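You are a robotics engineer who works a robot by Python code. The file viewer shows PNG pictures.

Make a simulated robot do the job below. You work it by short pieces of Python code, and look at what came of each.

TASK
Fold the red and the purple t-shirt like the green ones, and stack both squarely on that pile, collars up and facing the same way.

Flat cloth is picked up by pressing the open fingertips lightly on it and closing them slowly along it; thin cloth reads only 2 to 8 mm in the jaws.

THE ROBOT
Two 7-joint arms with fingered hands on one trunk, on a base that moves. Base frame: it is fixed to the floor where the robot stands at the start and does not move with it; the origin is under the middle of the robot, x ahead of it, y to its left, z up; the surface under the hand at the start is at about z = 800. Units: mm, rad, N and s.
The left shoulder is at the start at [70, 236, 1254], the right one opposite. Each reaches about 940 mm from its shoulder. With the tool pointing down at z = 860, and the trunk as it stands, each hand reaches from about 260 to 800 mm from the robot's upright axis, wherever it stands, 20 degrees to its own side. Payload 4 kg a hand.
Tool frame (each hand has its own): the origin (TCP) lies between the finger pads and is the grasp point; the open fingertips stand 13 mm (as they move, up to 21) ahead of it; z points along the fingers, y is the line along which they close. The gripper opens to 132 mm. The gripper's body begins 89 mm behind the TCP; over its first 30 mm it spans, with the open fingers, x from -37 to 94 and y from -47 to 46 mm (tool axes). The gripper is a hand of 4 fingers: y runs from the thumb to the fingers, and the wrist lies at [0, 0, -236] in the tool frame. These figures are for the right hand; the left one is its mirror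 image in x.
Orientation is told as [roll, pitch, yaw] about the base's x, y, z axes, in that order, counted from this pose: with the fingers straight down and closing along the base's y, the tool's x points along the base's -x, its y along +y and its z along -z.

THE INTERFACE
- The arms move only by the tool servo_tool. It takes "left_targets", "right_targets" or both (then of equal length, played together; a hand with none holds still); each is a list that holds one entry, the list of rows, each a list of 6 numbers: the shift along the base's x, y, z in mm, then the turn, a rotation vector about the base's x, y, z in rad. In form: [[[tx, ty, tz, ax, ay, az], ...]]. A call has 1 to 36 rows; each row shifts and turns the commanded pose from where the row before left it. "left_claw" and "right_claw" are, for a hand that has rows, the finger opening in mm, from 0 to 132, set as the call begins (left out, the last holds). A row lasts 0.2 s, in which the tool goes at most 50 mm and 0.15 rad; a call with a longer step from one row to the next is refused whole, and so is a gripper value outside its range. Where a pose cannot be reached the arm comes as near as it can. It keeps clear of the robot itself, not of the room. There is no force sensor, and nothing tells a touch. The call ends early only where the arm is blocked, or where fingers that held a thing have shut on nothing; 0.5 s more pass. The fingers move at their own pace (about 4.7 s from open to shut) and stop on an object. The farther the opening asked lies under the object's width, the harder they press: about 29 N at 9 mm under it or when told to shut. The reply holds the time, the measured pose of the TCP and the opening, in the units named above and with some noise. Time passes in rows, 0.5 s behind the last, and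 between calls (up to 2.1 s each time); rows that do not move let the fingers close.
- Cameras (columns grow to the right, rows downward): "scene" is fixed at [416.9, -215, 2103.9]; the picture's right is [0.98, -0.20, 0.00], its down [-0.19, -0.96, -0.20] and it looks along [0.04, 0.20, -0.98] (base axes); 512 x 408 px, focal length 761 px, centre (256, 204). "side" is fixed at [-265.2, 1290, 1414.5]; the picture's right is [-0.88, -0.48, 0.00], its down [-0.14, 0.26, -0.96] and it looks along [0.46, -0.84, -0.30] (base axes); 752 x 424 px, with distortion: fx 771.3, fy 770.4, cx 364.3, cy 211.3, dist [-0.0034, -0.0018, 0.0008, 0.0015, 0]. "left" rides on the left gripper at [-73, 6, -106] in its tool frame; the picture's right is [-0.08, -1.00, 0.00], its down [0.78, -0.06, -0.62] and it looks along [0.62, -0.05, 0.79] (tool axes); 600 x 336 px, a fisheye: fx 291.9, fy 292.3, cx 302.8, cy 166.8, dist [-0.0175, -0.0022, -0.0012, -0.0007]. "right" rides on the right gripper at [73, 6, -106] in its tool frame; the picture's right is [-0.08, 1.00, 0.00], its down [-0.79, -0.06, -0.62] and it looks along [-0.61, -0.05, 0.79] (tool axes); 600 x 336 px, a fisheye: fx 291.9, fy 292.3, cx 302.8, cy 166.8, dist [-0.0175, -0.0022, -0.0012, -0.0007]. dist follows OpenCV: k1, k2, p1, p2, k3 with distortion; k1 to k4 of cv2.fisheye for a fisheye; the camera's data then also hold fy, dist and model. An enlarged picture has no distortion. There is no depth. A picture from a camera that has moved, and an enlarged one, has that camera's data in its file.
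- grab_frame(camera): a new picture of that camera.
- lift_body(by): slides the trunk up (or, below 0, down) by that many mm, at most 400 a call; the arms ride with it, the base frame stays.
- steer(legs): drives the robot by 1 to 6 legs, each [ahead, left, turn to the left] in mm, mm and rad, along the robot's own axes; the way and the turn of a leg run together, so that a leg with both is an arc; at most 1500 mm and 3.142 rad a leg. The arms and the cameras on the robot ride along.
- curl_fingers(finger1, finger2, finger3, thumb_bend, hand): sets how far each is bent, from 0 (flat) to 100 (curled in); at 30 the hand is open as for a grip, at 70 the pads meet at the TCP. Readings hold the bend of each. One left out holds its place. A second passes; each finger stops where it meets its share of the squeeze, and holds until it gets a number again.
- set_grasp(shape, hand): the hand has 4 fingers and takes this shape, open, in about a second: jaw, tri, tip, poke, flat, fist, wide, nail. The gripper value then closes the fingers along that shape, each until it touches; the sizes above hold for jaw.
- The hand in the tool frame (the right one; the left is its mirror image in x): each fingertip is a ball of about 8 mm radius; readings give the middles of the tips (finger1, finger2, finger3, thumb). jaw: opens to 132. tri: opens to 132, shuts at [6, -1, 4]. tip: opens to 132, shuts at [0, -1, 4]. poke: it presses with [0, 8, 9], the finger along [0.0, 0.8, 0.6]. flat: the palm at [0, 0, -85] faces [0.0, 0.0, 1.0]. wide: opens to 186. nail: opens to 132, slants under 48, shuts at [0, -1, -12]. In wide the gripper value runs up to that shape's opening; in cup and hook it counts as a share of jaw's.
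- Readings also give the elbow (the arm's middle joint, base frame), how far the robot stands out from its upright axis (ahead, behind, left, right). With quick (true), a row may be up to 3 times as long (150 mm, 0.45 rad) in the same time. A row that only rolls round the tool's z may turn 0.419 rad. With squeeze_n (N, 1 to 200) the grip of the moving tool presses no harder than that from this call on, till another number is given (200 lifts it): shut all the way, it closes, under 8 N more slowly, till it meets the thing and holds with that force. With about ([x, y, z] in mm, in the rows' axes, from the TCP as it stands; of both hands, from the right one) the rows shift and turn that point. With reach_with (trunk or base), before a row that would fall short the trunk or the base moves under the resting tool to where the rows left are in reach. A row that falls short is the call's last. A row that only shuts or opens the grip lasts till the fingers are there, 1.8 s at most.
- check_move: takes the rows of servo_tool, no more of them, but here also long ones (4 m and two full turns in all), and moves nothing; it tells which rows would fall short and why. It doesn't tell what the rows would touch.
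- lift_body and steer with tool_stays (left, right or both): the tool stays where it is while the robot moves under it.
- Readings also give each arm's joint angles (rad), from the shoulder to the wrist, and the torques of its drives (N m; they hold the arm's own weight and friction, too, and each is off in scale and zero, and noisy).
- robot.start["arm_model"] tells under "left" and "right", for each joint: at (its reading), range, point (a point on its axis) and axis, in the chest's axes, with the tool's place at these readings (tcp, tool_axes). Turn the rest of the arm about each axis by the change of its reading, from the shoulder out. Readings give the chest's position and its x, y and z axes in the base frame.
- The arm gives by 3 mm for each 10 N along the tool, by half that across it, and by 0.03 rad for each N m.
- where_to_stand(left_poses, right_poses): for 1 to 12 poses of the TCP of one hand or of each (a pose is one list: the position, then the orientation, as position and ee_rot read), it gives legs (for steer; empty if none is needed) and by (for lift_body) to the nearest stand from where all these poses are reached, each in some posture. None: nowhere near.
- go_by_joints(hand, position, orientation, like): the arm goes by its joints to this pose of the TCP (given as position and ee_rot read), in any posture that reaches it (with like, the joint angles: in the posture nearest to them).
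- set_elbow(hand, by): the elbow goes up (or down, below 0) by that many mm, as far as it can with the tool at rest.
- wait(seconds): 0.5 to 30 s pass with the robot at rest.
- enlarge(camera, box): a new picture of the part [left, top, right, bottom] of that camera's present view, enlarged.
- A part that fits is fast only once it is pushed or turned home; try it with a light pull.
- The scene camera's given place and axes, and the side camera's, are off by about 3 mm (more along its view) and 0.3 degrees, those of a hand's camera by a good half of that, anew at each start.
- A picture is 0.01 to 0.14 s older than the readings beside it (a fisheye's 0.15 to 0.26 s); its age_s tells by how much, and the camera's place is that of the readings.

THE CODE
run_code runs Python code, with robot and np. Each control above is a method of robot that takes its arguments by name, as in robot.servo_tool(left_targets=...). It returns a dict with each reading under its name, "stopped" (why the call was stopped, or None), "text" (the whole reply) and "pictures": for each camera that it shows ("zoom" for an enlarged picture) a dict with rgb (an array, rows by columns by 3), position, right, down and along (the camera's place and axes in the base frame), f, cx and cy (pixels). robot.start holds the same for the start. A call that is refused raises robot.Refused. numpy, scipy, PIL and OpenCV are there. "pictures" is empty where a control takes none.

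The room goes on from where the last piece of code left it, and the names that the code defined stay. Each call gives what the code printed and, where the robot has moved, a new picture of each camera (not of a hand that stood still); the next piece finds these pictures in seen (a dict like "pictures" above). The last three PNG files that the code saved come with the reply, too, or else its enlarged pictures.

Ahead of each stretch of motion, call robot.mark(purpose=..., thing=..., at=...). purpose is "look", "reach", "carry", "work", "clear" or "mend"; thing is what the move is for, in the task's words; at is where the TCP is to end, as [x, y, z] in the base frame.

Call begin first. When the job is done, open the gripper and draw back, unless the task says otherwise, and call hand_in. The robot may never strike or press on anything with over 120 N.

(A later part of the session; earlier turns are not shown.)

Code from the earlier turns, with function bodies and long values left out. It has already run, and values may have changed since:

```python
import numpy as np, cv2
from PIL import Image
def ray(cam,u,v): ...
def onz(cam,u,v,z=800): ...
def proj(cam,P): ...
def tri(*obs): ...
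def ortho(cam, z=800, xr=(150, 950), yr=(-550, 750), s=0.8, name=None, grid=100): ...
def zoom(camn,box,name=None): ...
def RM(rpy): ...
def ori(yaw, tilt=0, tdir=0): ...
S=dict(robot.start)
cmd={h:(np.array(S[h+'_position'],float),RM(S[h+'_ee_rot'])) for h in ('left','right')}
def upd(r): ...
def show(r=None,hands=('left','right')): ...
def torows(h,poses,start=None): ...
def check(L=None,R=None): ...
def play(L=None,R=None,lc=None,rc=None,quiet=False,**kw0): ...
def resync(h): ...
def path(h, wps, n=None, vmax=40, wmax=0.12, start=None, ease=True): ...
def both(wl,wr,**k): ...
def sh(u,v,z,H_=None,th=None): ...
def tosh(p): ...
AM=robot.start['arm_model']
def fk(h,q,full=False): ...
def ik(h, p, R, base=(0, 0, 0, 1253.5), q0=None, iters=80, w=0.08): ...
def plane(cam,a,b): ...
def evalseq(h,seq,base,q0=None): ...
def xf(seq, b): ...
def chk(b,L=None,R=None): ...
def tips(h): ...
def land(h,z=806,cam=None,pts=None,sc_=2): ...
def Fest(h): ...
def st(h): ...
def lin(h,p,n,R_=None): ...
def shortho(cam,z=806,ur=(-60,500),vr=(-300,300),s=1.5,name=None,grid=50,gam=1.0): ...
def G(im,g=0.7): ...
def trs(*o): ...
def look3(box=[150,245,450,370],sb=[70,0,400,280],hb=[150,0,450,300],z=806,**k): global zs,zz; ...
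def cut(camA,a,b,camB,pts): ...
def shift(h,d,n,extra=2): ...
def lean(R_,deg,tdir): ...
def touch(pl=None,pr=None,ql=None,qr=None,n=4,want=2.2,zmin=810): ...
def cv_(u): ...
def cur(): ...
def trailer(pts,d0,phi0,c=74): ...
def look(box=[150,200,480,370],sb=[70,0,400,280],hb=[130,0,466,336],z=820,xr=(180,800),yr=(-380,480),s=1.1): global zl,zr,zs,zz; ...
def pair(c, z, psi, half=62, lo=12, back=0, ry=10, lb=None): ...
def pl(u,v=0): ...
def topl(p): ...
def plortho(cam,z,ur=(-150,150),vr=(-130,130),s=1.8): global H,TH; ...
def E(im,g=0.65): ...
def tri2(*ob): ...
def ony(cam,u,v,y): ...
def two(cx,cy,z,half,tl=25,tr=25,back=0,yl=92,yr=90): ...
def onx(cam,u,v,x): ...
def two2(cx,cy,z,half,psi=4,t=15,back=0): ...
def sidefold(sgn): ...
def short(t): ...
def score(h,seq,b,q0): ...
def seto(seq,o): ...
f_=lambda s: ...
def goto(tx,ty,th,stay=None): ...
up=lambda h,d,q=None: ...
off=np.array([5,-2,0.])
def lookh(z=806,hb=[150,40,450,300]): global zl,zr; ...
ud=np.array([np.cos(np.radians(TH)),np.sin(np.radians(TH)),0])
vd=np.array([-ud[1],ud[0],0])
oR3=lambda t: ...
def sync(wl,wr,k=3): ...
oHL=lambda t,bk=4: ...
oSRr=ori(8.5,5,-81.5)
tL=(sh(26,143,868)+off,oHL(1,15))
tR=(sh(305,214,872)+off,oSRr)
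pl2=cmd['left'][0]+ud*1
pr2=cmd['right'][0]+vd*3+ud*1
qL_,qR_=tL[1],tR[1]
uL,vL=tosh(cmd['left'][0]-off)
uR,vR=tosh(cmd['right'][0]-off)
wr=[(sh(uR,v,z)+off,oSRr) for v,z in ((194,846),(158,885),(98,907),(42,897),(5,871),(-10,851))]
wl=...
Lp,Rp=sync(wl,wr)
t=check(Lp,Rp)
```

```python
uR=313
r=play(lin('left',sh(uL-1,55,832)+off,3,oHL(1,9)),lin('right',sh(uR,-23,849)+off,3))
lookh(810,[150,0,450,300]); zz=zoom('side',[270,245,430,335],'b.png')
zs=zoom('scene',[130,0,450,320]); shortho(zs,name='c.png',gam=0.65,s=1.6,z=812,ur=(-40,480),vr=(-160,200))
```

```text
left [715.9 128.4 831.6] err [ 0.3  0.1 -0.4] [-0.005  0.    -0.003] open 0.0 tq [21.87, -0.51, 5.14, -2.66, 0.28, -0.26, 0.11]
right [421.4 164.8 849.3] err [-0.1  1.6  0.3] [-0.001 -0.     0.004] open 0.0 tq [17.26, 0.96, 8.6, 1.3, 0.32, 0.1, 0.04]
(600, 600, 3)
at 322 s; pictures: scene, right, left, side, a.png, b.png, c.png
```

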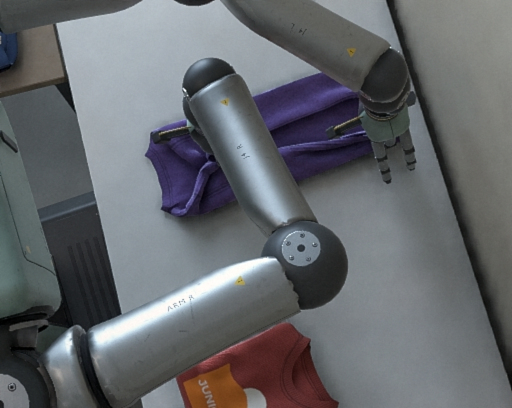

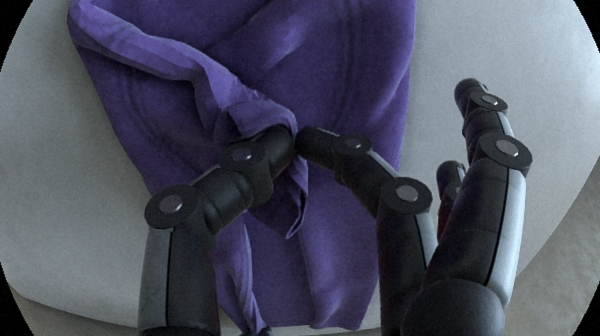

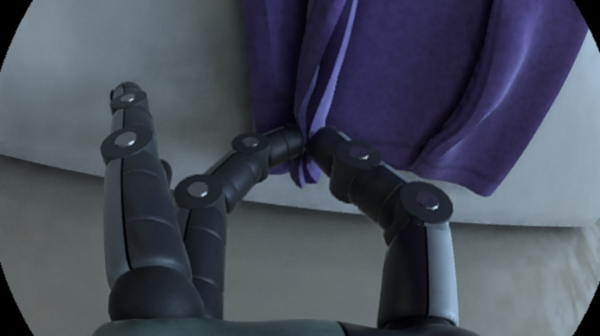

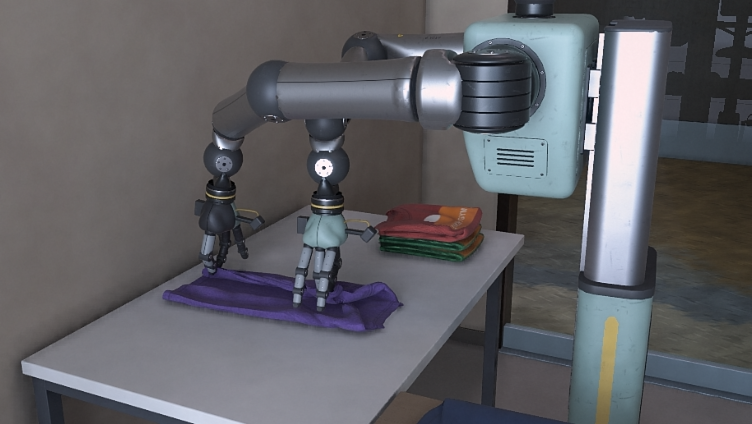

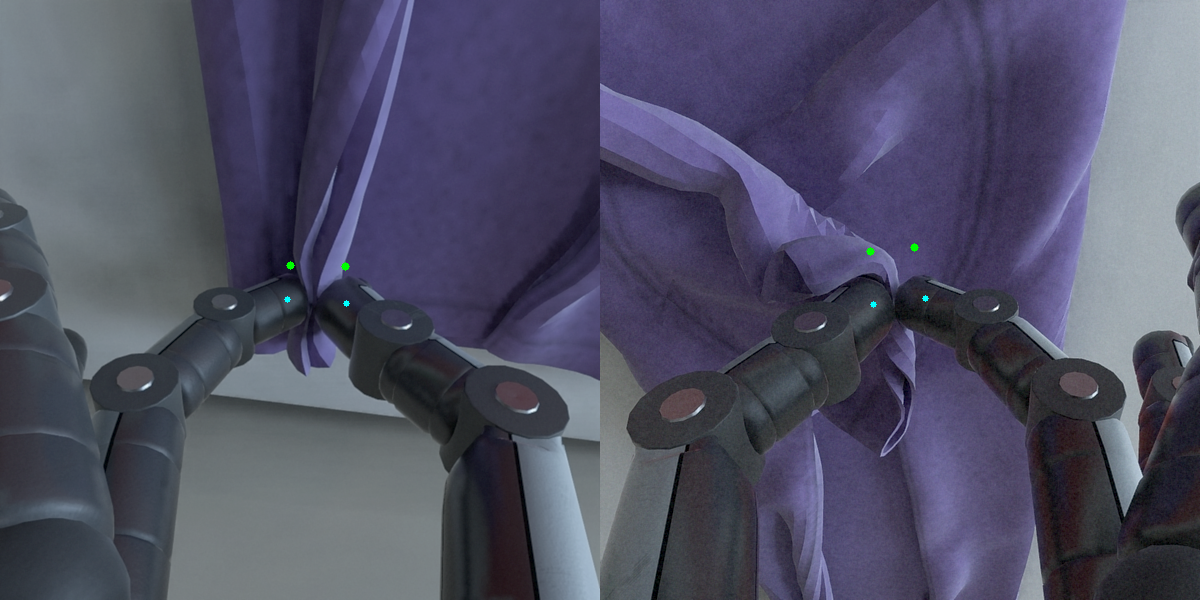

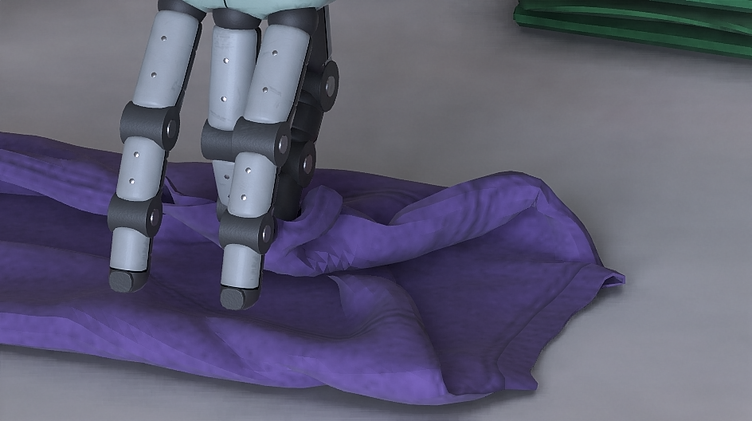

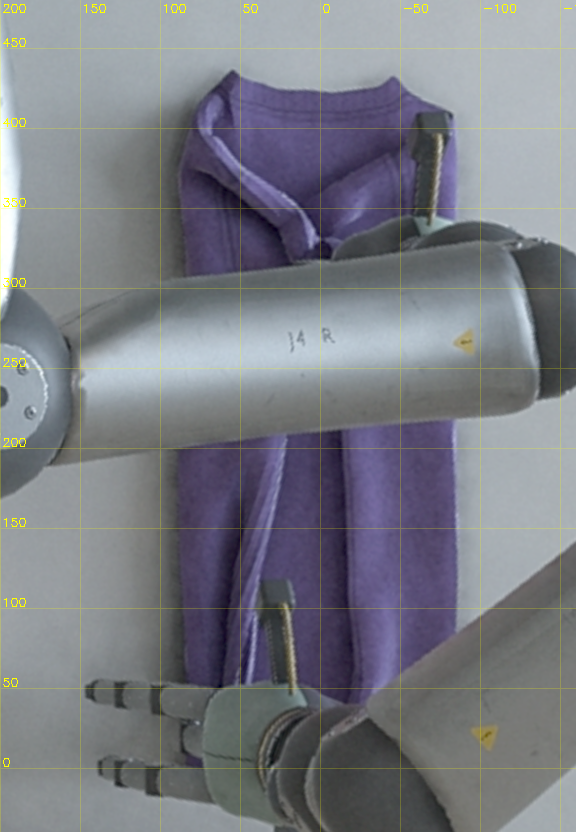

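```python
wr=[(sh(u,v,z)+off,oSRr) for u,v,z in ((uR,-30,846),(uR+2,-52,839),(uR+4,-82,837),(uR+4,-108,840),(uR+4,-122,872))]
wl=[(sh(uL-1,v,z)+off,oHL(0,6)) for v,z in ((51,830),(33,827.5),(10,827.5),(-8,833),(-20,864))]
Lp,Rp=sync(wl,wr,3)
Lp=[cmd['left']]*2+Lp; Rp=[cmd['right']]*2+Rp
t=check(Lp,Rp); print(len(Lp),t[:200])
if 'every' in t:
    robot.mark(purpose='work',thing='purple t-shirt (smooth the right fold)',at=wr[-1][0].tolist())
    r=play(Lp,Rp,lc=25,rc=25)
    zl=zoom('left',[130,0,466,336]); zr=zoom('right',[40,0,376,336]); Image.fromarray(G(np.hstack([zl['rgb'],zr['rgb']]))).save('a.png')
    zz=zoom('side',[150,215,430,373],'b.png')
    zs=zoom('scene',[130,0,450,320]); shortho(zs,name='c.png',gam=0.65,s=1.6,z=812,ur=(-40,480),vr=(-160,200))
```

```text
17 every row is in reach
left fingertips at the last pose, as now bent (base frame): [[695.0, 117.0, 860.0], [706.0, 197.0, 858.0], [739.0, 130.0, 863.0], [703.0, 215.0, 860.0]]
right fingertips at the l
left [704.8 203.3 863.8] err [ 0.2  0.8 -0.2] [-0.004 -0.003  0.002] open 26.5 tq [22.0, -0.05, 5.6, -3.0, 0.18, -0.02, 0.04]
right [402.9 262.2 871.7] err [ 0.   1.6 -0.3] [-0.004  0.001  0.004] open 26.6 tq [16.37, 0.86, 7.86, 0.34, 0.24, 0.09, 0.11]
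at 328 s; pictures: scene, right, left, side, a.png, b.png, c.png
```

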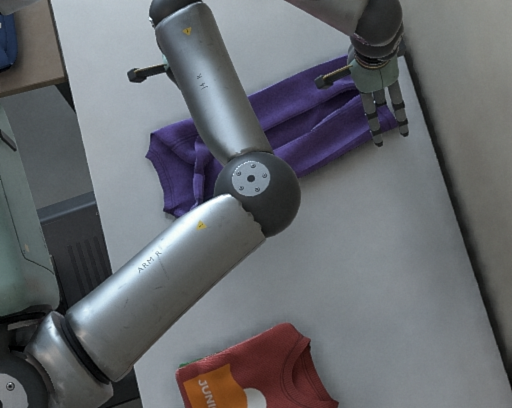

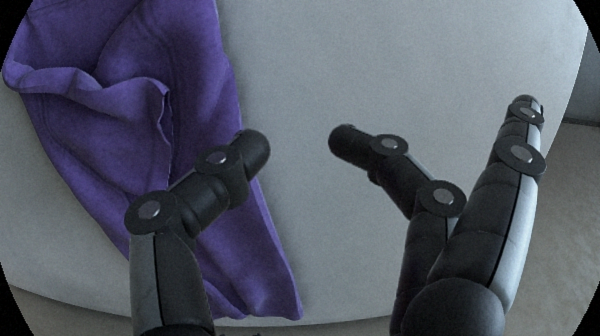

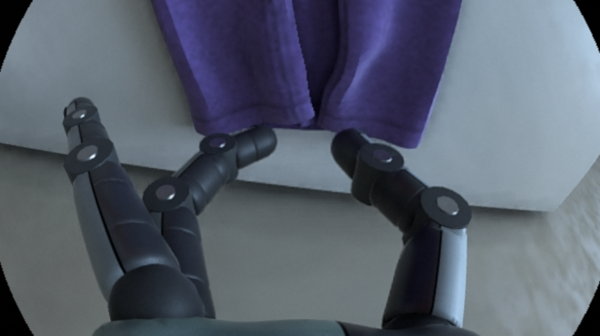

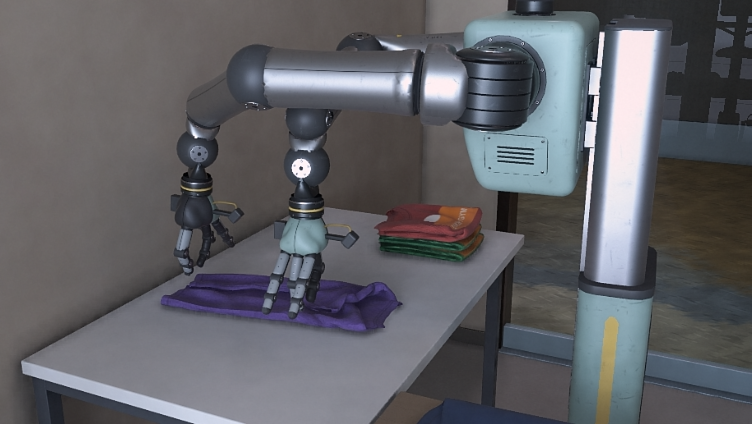

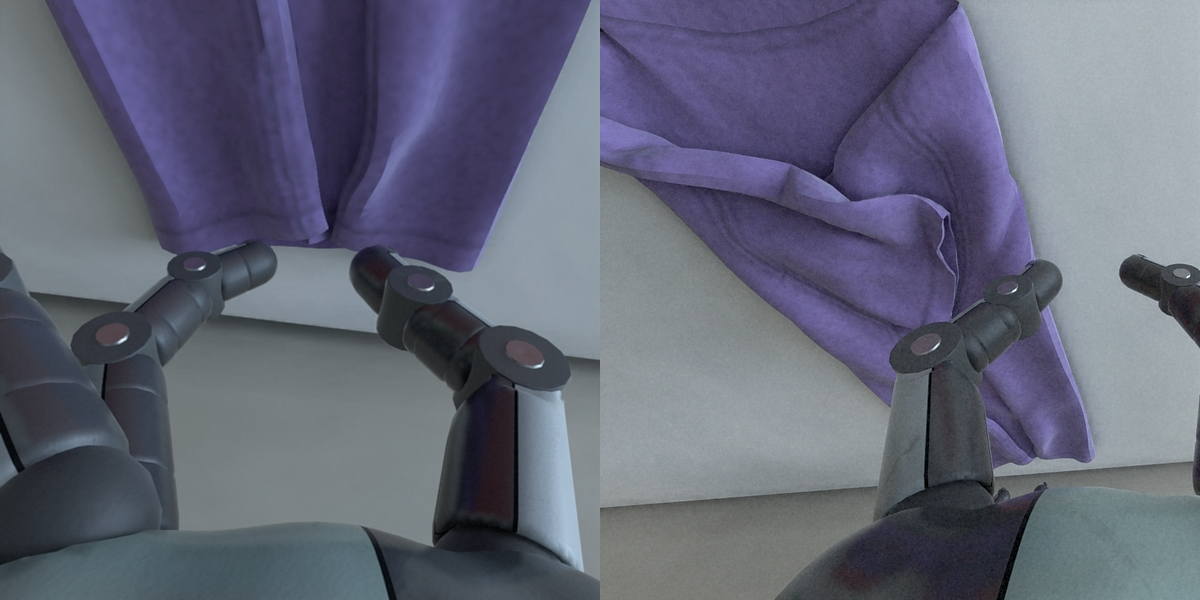

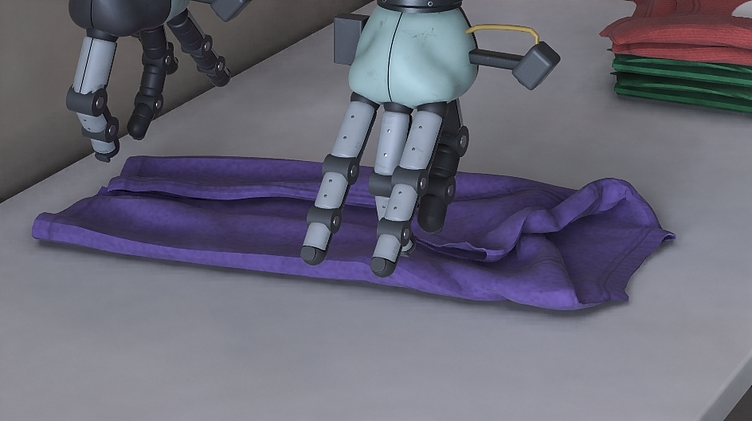

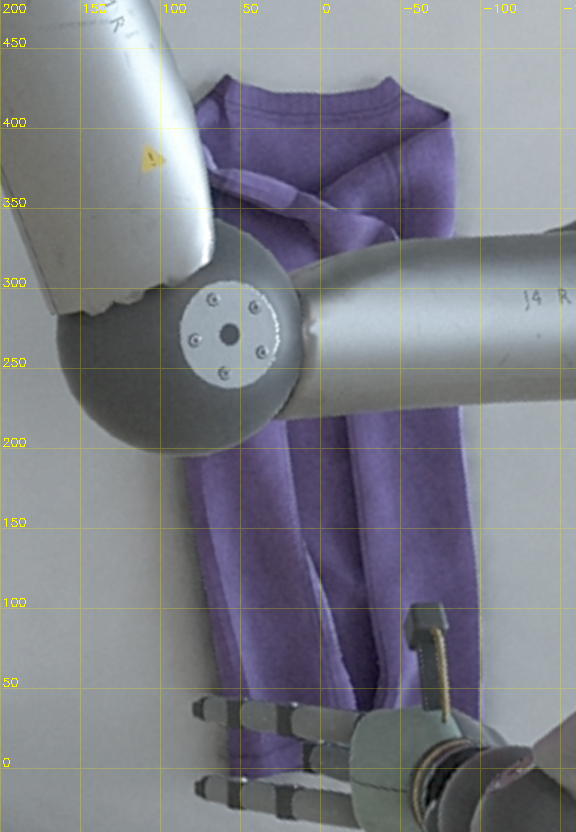

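```python
zr=zoom('right',[0,0,200,200]); zl=zoom('left',[150,0,480,200]); Image.fromarray(G(zr['rgb'],0.6)).save('a.png')
zz=zoom('side',[320,262,420,338]); Image.fromarray(G(zz['rgb'],0.7)).save('b.png')
zs=zoom('scene',[135,120,235,230]); Image.fromarray(G(zs['rgb'],0.6)).save('c.png')
```

```text
at 328 s; pictures: a.png, b.png, c.png
```

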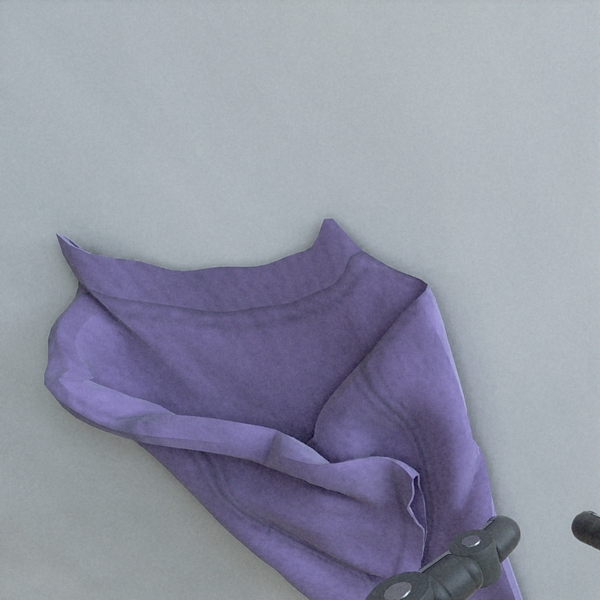

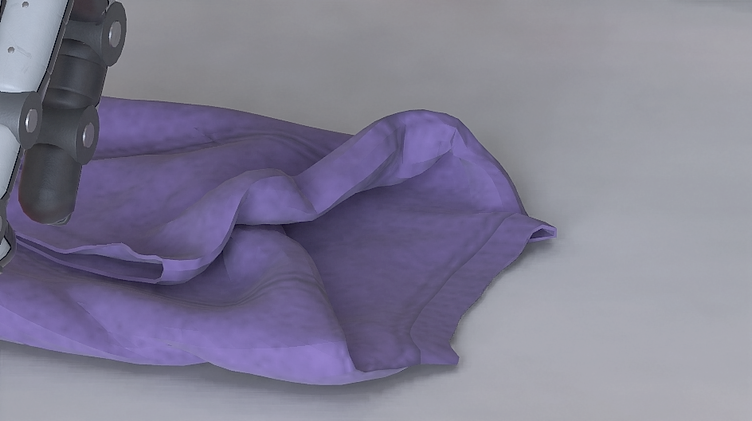

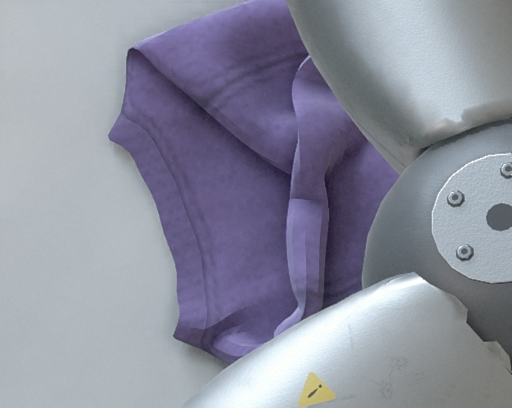

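```python
for nm,ob in dict(apex=((zz,420,115),(zr,52,375)),kink=((zz,297,178),(zr,272,440),(zs,305,200)),cuff=((zz,165,262),(zr,415,473))).items():
    p,e=tri(*ob); print(nm,tosh(p-off),p[2],e)
oB=ori(8.5,1,-81.5)
wr=[(sh(u,v,z)+off,oB) for u,v,z in ((322,-30,878),(330,40,866),(340,46,838),(365,48,833),(392,52,828),(412,54,826),(425,54,850))]
Rp=path('right',wr[:2],vmax=40,ease=False); Rp+=path('right',wr[2:],start=Rp[-1],vmax=11)
print(len(Rp),check(None,Rp)[:300])
```

```text
apex [392.8  33.5] 860.8 [4.0, 4.0]
kink [358.   16.7] 831.3 [7.6, 6.7, 3.5]
cuff [335.2 -51.5] 829.8 [4.2, 4.2]
19 every row is in reach
right fingertips at the last pose, as now bent (base frame): [[284.0, 169.0, 863.0], [319.0, 93.0, 846.0], [330.0, 176.0, 864.0], [325.0, 50.0, 847.0]]
at 328 s; pictures: scene, side
```

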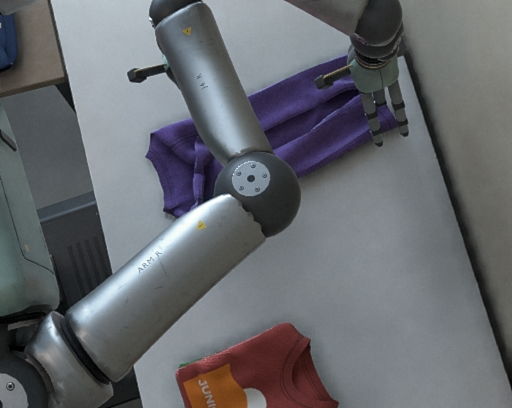

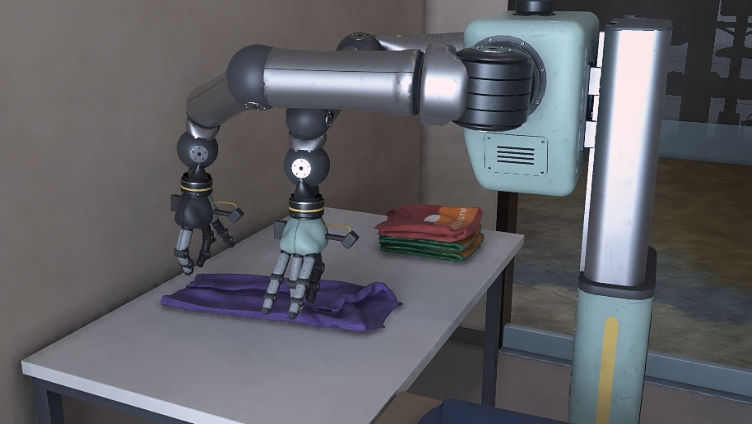

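```python
robot.mark(purpose='work',thing='purple t-shirt (smooth the right shoulder)',at=wr[-1][0].tolist())
r=play(None,Rp)
zr=zoom('right',[130,0,466,336]); Image.fromarray(G(zr['rgb'])).save('a.png')
zz=zoom('side',[270,245,430,340]); Image.fromarray(G(zz['rgb'],0.7)).save('b.png')
zs=zoom('scene',[130,0,450,320]); shortho(zs,name='c.png',gam=0.65,s=1.6,z=812,ur=(-40,480),vr=(-160,200))
```

```text
right [321.7  71.3 850.6] err [-0.4  0.8  0.6] [-0.001  0.002 -0.   ] open 26.6 tq [15.53, -0.21, 7.04, 2.1, -0.04, 0.1, 0.1]
at 332 s; pictures: scene, right, side, a.png, b.png, c.png
```

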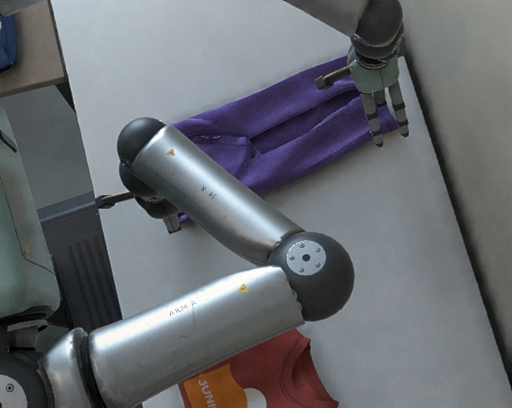

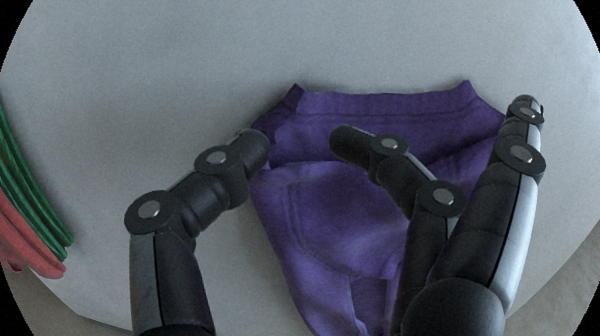

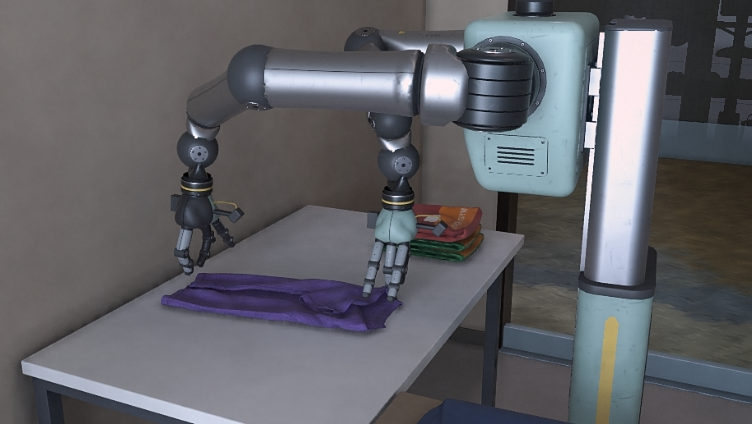

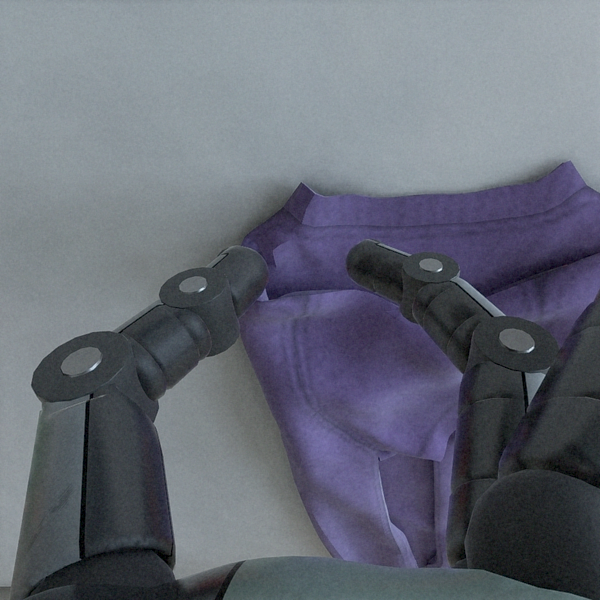

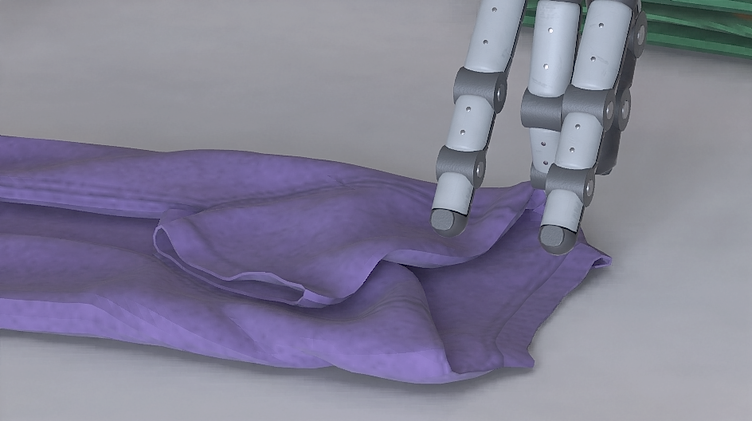

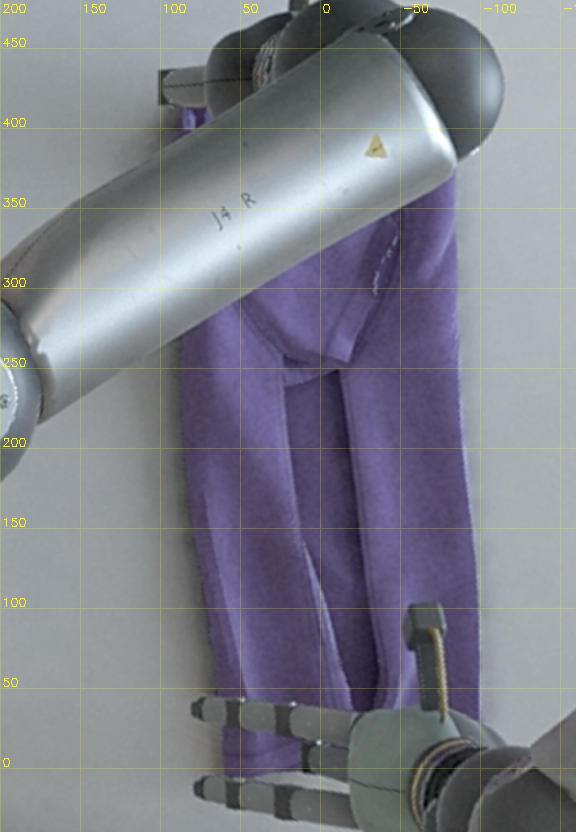

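```python
PSI=5.0
qHL=lean(ori(90+PSI,12,90+PSI),-1,180+PSI); qHR=lean(ori(90+PSI,12,270+PSI),-1,180+PSI)
pHL=sh(13,-76,862)+off; pHR=sh(18,36,862)+off
wl=[(sh(30,-60,876)+off,ori(140,8,110)),(pHL,qHL)]
wr=[(sh(380,58,882)+off,ori(15,3,-80)),(sh(200,55,895)+off,ori(60,9,-80)),(pHR,qHR)]
Lp,Rp=both(wl,wr)
Lp=path('left',wl); 
t=check(Lp+[Lp[-1]]*(len(Rp)-len(Lp)),Rp); print(len(Lp),len(Rp),' | '.join(l[:250] for l in t.split('\n') if 'fingertips' not in l))
if 'every' in t:
    robot.mark(purpose='reach',thing='purple t-shirt hem',at=pHR.tolist())
    r=play(Lp,Rp,lc=36,rc=36)
    lookh(810,[150,20,450,320]); zz=zoom('side',[130,200,430,369],'b.png')
    zs=zoom('scene',[130,0,450,320]); shortho(zs,name='c.png',gam=0.65,s=1.6,z=812,ur=(-40,480),vr=(-160,200))
```

```text
16 16 every row is in reach
left [710.9 260.6 862.3] err [0.6 0.6 0.3] [-0.004  0.005  0.004] open 37.1 tq [22.27, -0.51, 3.96, -5.14, 0.32, 0.09, 0.06]
right [723.5 150.6 862.2] err [1.6 2.1 0.2] [0.003 0.003 0.001] open 36.0 tq [24.27, 0.32, 2.6, -5.02, 0.31, 0.29, 0.11]
(600, 600, 3)
at 336 s; pictures: scene, right, left, side, a.png, b.png, c.png
```

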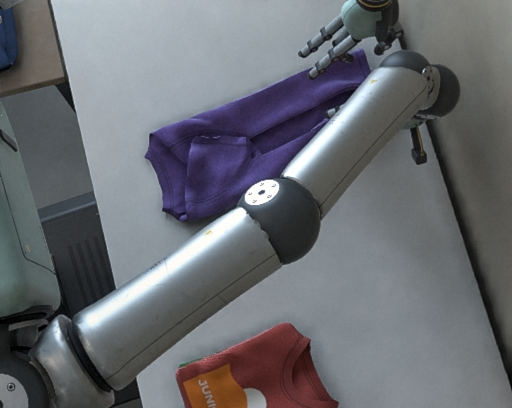

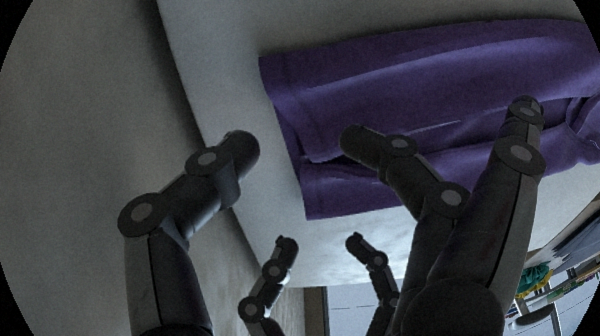

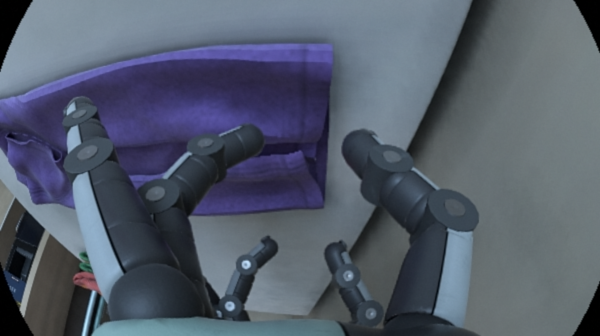

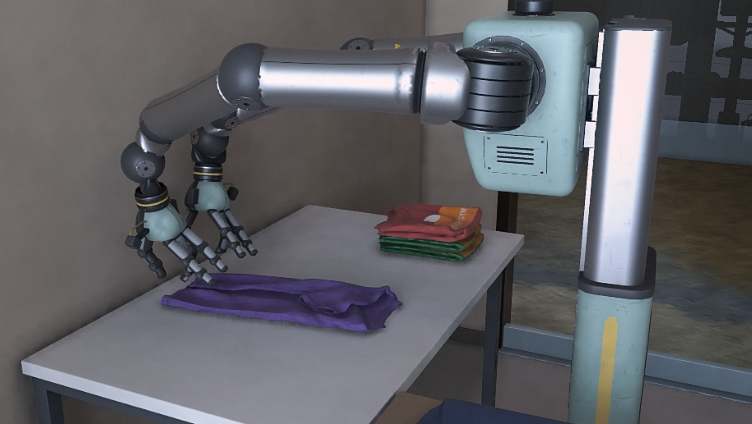

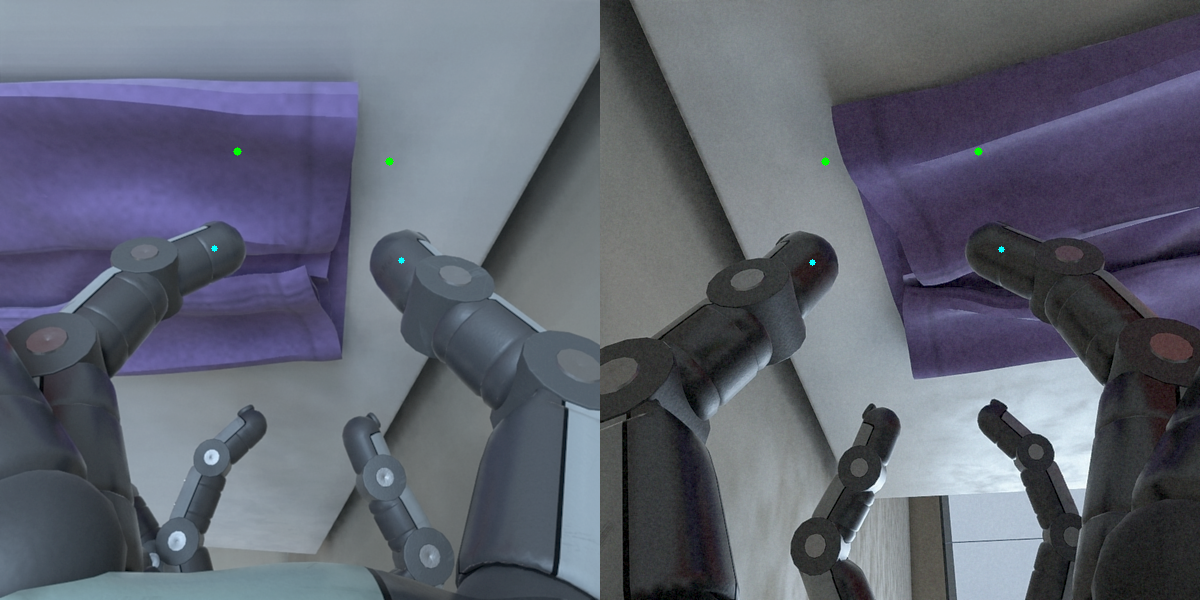

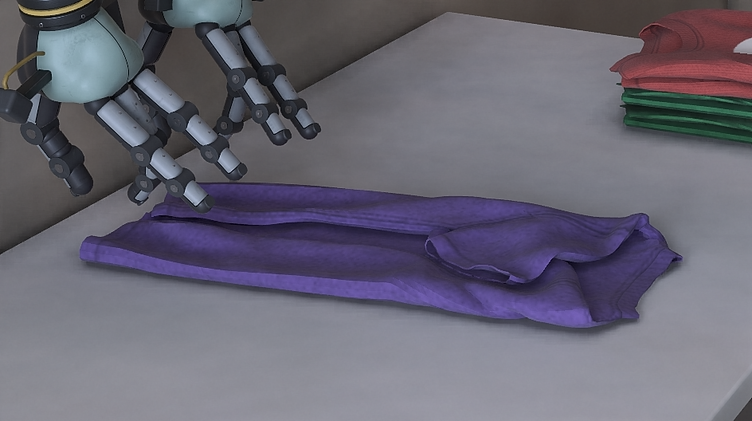

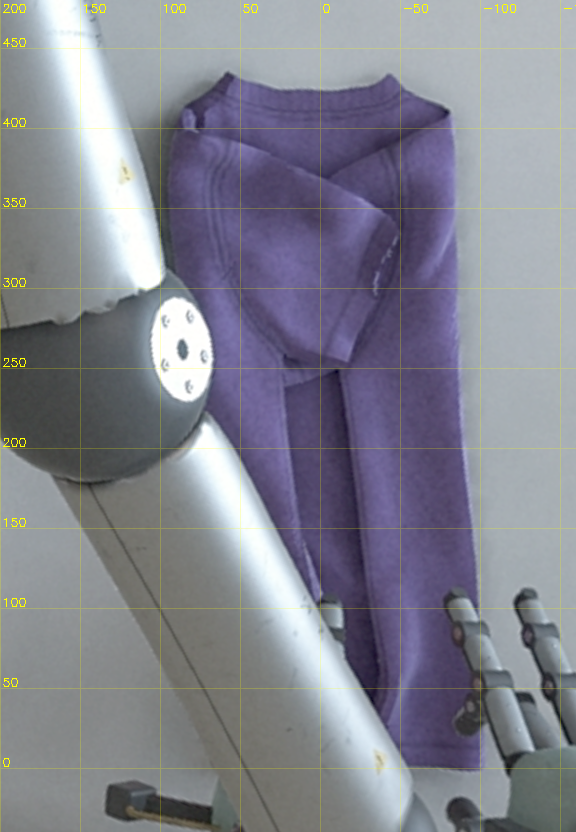

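```python
PSI=8.0
qHL=lean(ori(90+PSI,12,90+PSI),-3,180+PSI); qHR=lean(ori(90+PSI+2,12,270+PSI),-3,180+PSI)
pl2=cmd['left'][0]+ud*5-vd*4; pl2[2]=815; pr2=cmd['right'][0]+ud*1.5; pr2[2]=815
t=check(lin('left',pl2,4,qHL),lin('right',pr2,4,qHR)); print(t[:330])
if 'every' in t:
    robot.mark(purpose='reach',thing='purple t-shirt hem',at=pr2.tolist())
    play(lin('left',pl2+[0,0,16],3,qHL),lin('right',pr2+[0,0,16],3,qHR),quiet=True)
    touch(pl2,pr2,qHL,qHR,n=3,zmin=808)
    show(); print(tips('left').round(0),tips('right').round(0))
    lookh(810,[200,60,400,260]); zz=zoom('side',[130,230,290,320],'b.png')
```

```text
right hand would fall short: row 4 (row 4: joint 3 at its end (1 is at the shoulder); short by 12.0 mm and 0.017 rad; another posture of the arm reaches the last pose; with reach_with the robot looks for a place from which the rows are in reach)
left fingertips at the last pose, as now bent (base frame): [[600.0, 274.0, 828.0],
at 336 s; pictures: scene, side
```

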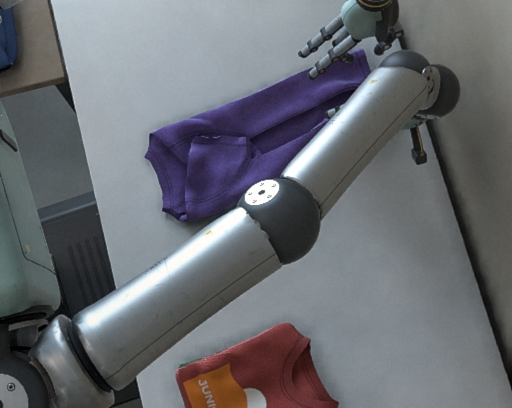

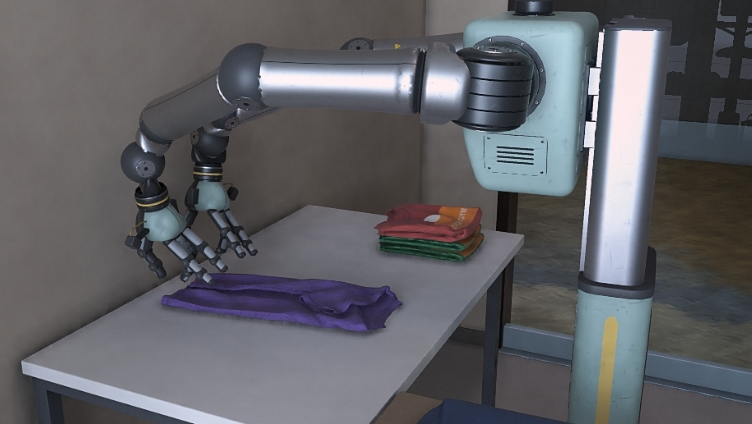

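```python
print(S['right_joint angles'],AM['right']['range'],S['right_elbow'])
for tl,bk,yw in ((12,-1,95),(16,-3,98),(16,-2,98),(20,-3,98),(20,-2,98),(16,-1,98),(14,0,98)):
    q=lean(ori(yw,tl,yw+180),bk,yw+90)
    p=pr2-[0,0,4]
    t=check(None,lin('right',p,6,q)); print(tl,bk,yw,t[:130].replace('\n',' '))
```

```text
[1.592, -0.223, -2.365, 0.571, -0.841, 0.775, -0.407] [[-1.15192, 2.96706], [-0.40143, 2.56563], [-2.56563, 2.56563], [0.03491, 2.51327], [-1.46608, 1.46608], [-2.00713, 2.00713], [-3.00197, 3.00197]] [470.1, -66.1, 1240.9]
12 -1 95 every row is in reach right fingertips at the last pose, as now bent (base frame): [[621.0, 116.0, 819.0], [695.0, 148.0, 807.0], 
16 -3 98 every row is in reach right fingertips at the last pose, as now bent (base frame): [[623.0, 111.0, 821.0], [694.0, 147.0, 808.0], 
16 -2 98 every row is in reach right fingertips at the last pose, as now bent (base frame): [[623.0, 111.0, 819.0], [695.0, 147.0, 807.0], 
20 -3 98 every row is in reach right fingertips at the last pose, as now bent (base frame): [[623.0, 110.0, 819.0], [694.0, 148.0, 808.0], 
20 -2 98 every row is in reach right fingertips at the last pose, as now bent (base frame): [[623.0, 110.0, 817.0], [694.0, 148.0, 808.0], 
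16 -1 98 every row is in reach right fingertips at the last pose, as now bent (base frame): [[623.0, 111.0, 817.0], [695.0, 147.0, 807.0], 
14 0 98 every row is in reach right fingertips at the last pose, as now bent (base frame): [[623.0, 111.0, 816.0], [695.0, 147.0, 806.0],
at 336 s; pictures: scene, side
```

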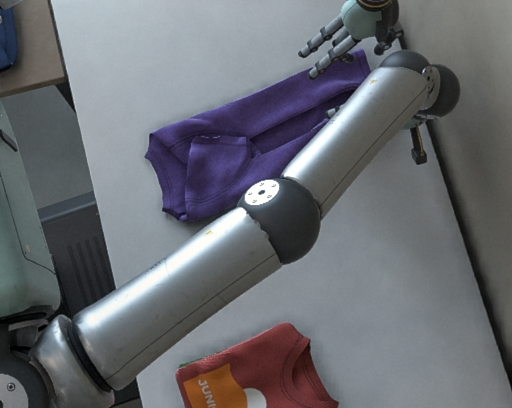

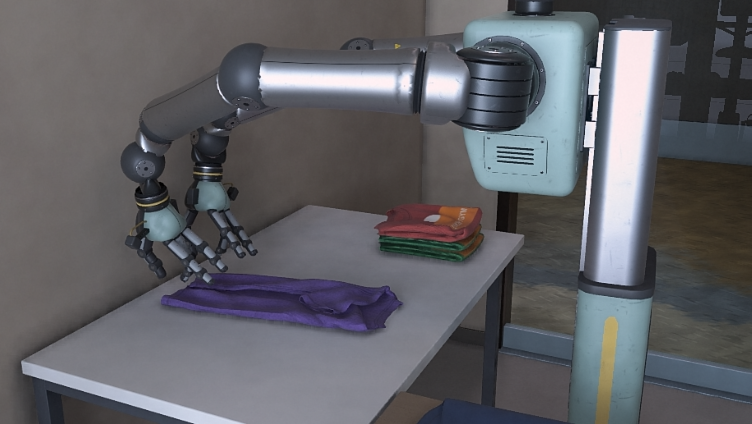

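```python
qHR=lean(ori(98,16,278),-3,188); pr2=pr2+vd*2
robot.mark(purpose='reach',thing='purple t-shirt hem',at=pr2.tolist())
play(lin('left',pl2+[0,0,16],3,qHL),lin('right',pr2+[0,0,16],3,qHR),quiet=True)
touch(pl2,pr2,qHL,qHR,n=3,zmin=809)
show(); print(tips('left').round(0),tips('right').round(0))
lookh(810,[200,60,400,260]); zz=zoom('side',[130,230,290,320],'b.png')
```

```text
left z 815.0 give 3.7
right z 815.0 give 1.9
left z 815.0 give 3.9
right z 813.5 give 3.4
left [705.5 263.3 818.9] err [0.7 0.1 3.9] [-0.002 -0.002 -0.002] open 36.1 tq [18.28, -0.38, 2.79, -3.18, 0.05, -0.21, 0.1]
right [721.  147.7 816.9] err [0.3 1.4 3.4] [ 0.003 -0.005 -0.002] open 34.6 tq [21.05, -0.16, 1.12, -4.07, 0.0, 0.17, 0.11]
[[600. 275. 832.]
 [680. 258. 815.]
 [608. 230. 840.]
 [732. 266. 815.]] [[624. 109. 827.]
 [694. 145. 814.]
 [617. 152. 840.]
 [747. 152. 812.]]
(600, 600, 3)
at 340 s; pictures: scene, right, left, side, a.png, b.png
```

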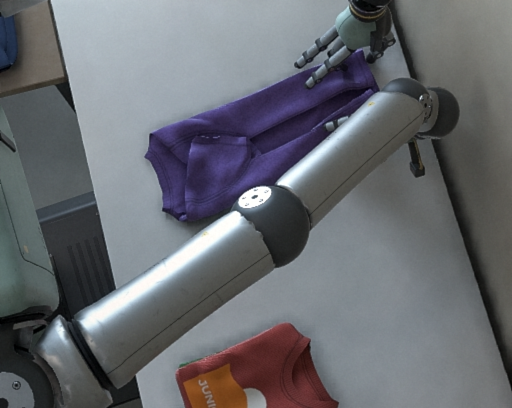

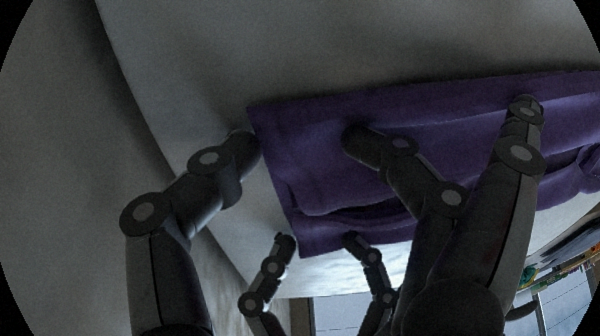

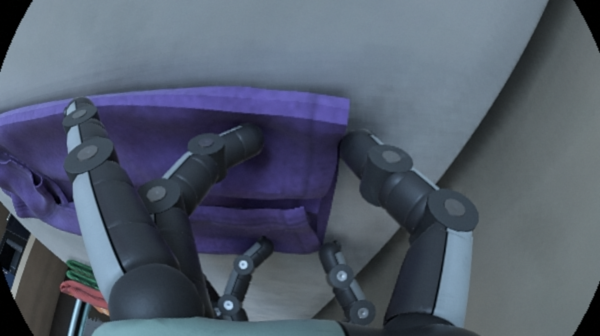

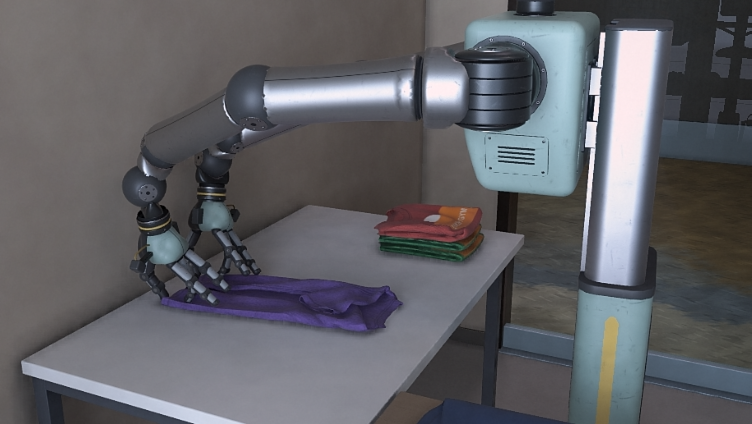

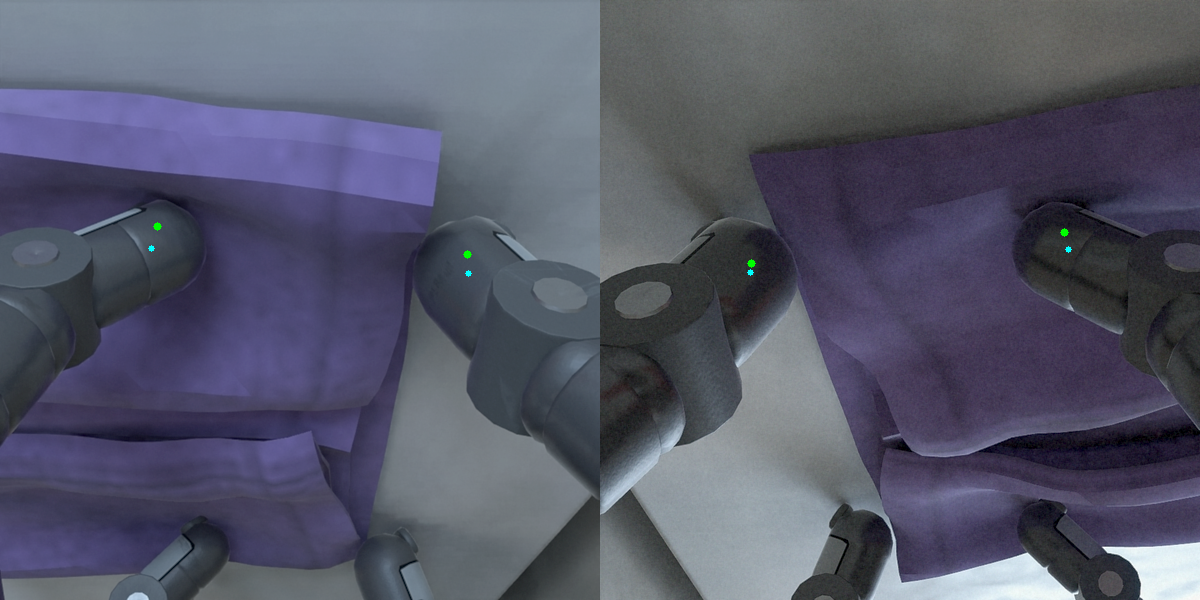

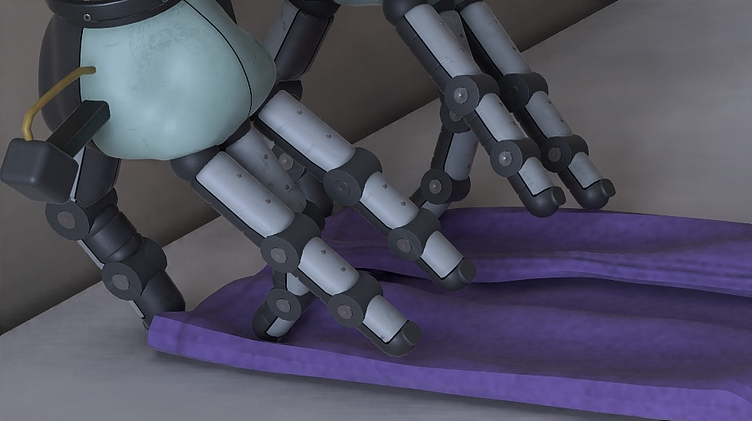

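```python
r=play(shift('left',ud*16+[0,0,0.8],6),shift('right',ud*16+[0,0,0.6],6),lc=0,rc=0)
lookh(810,[200,60,400,260]); zz=zoom('side',[130,230,290,320],'b.png')
print(tosh(cmd['left'][0]-off),tosh(cmd['right'][0]-off))
def hp(u,z,vc,half=58,psi=10.5,bk=-3,tl=12,tr=14):
    c=sh(u,vc,0)+off; a=np.radians(psi); l=np.array([-np.sin(a),np.cos(a),0])
    return (c+half*l+[0,0,z],lean(ori(90+psi,tl,90+psi),bk,180+psi)),(c-half*l+[0,0,z],lean(ori(90+psi,tr,270+psi),bk,180+psi))
HP=[hp(48,838,-19,psi=8),hp(83,878,-16,psi=9),hp(138,923,-11),hp(202,952,-6),hp(265,940,-2,bk=-4),hp(318,904,2,bk=-5),hp(346,872,4,bk=-6),hp(357,853,4,bk=-6)]
Lp,Rp=both([w[0] for w in HP],[w[1] for w in HP],vmax=24)
ex=hp(436,843,7,bk=-7)
print(len(Lp),' | '.join(l[:250] for l in check(Lp+lin('left',ex[0][0],1,ex[0][1]),Rp+lin('right',ex[1][0],1,ex[1][1])).split('\n') if 'fingertips' not in l))
```

```text
left [690.3 260.6 818.9] err [ 1.3 -0.3  3.1] [-0.004  0.002 -0.003] open 0.8 tq [18.57, -0.61, 3.48, -2.68, -0.03, -0.11, 0.0]
right [705.  145.1 817.6] err [0.1 1.2 3.5] [ 0.003 -0.003 -0.001] open 1.0 tq [21.03, -0.02, 1.98, -2.5, -0.12, -0.07, 0.06]
(600, 600, 3)
[ 34. -80.] [35.5 38. ]
20 every row is in reach
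at 343 s; pictures: scene, right, left, side, a.png, b.png
```

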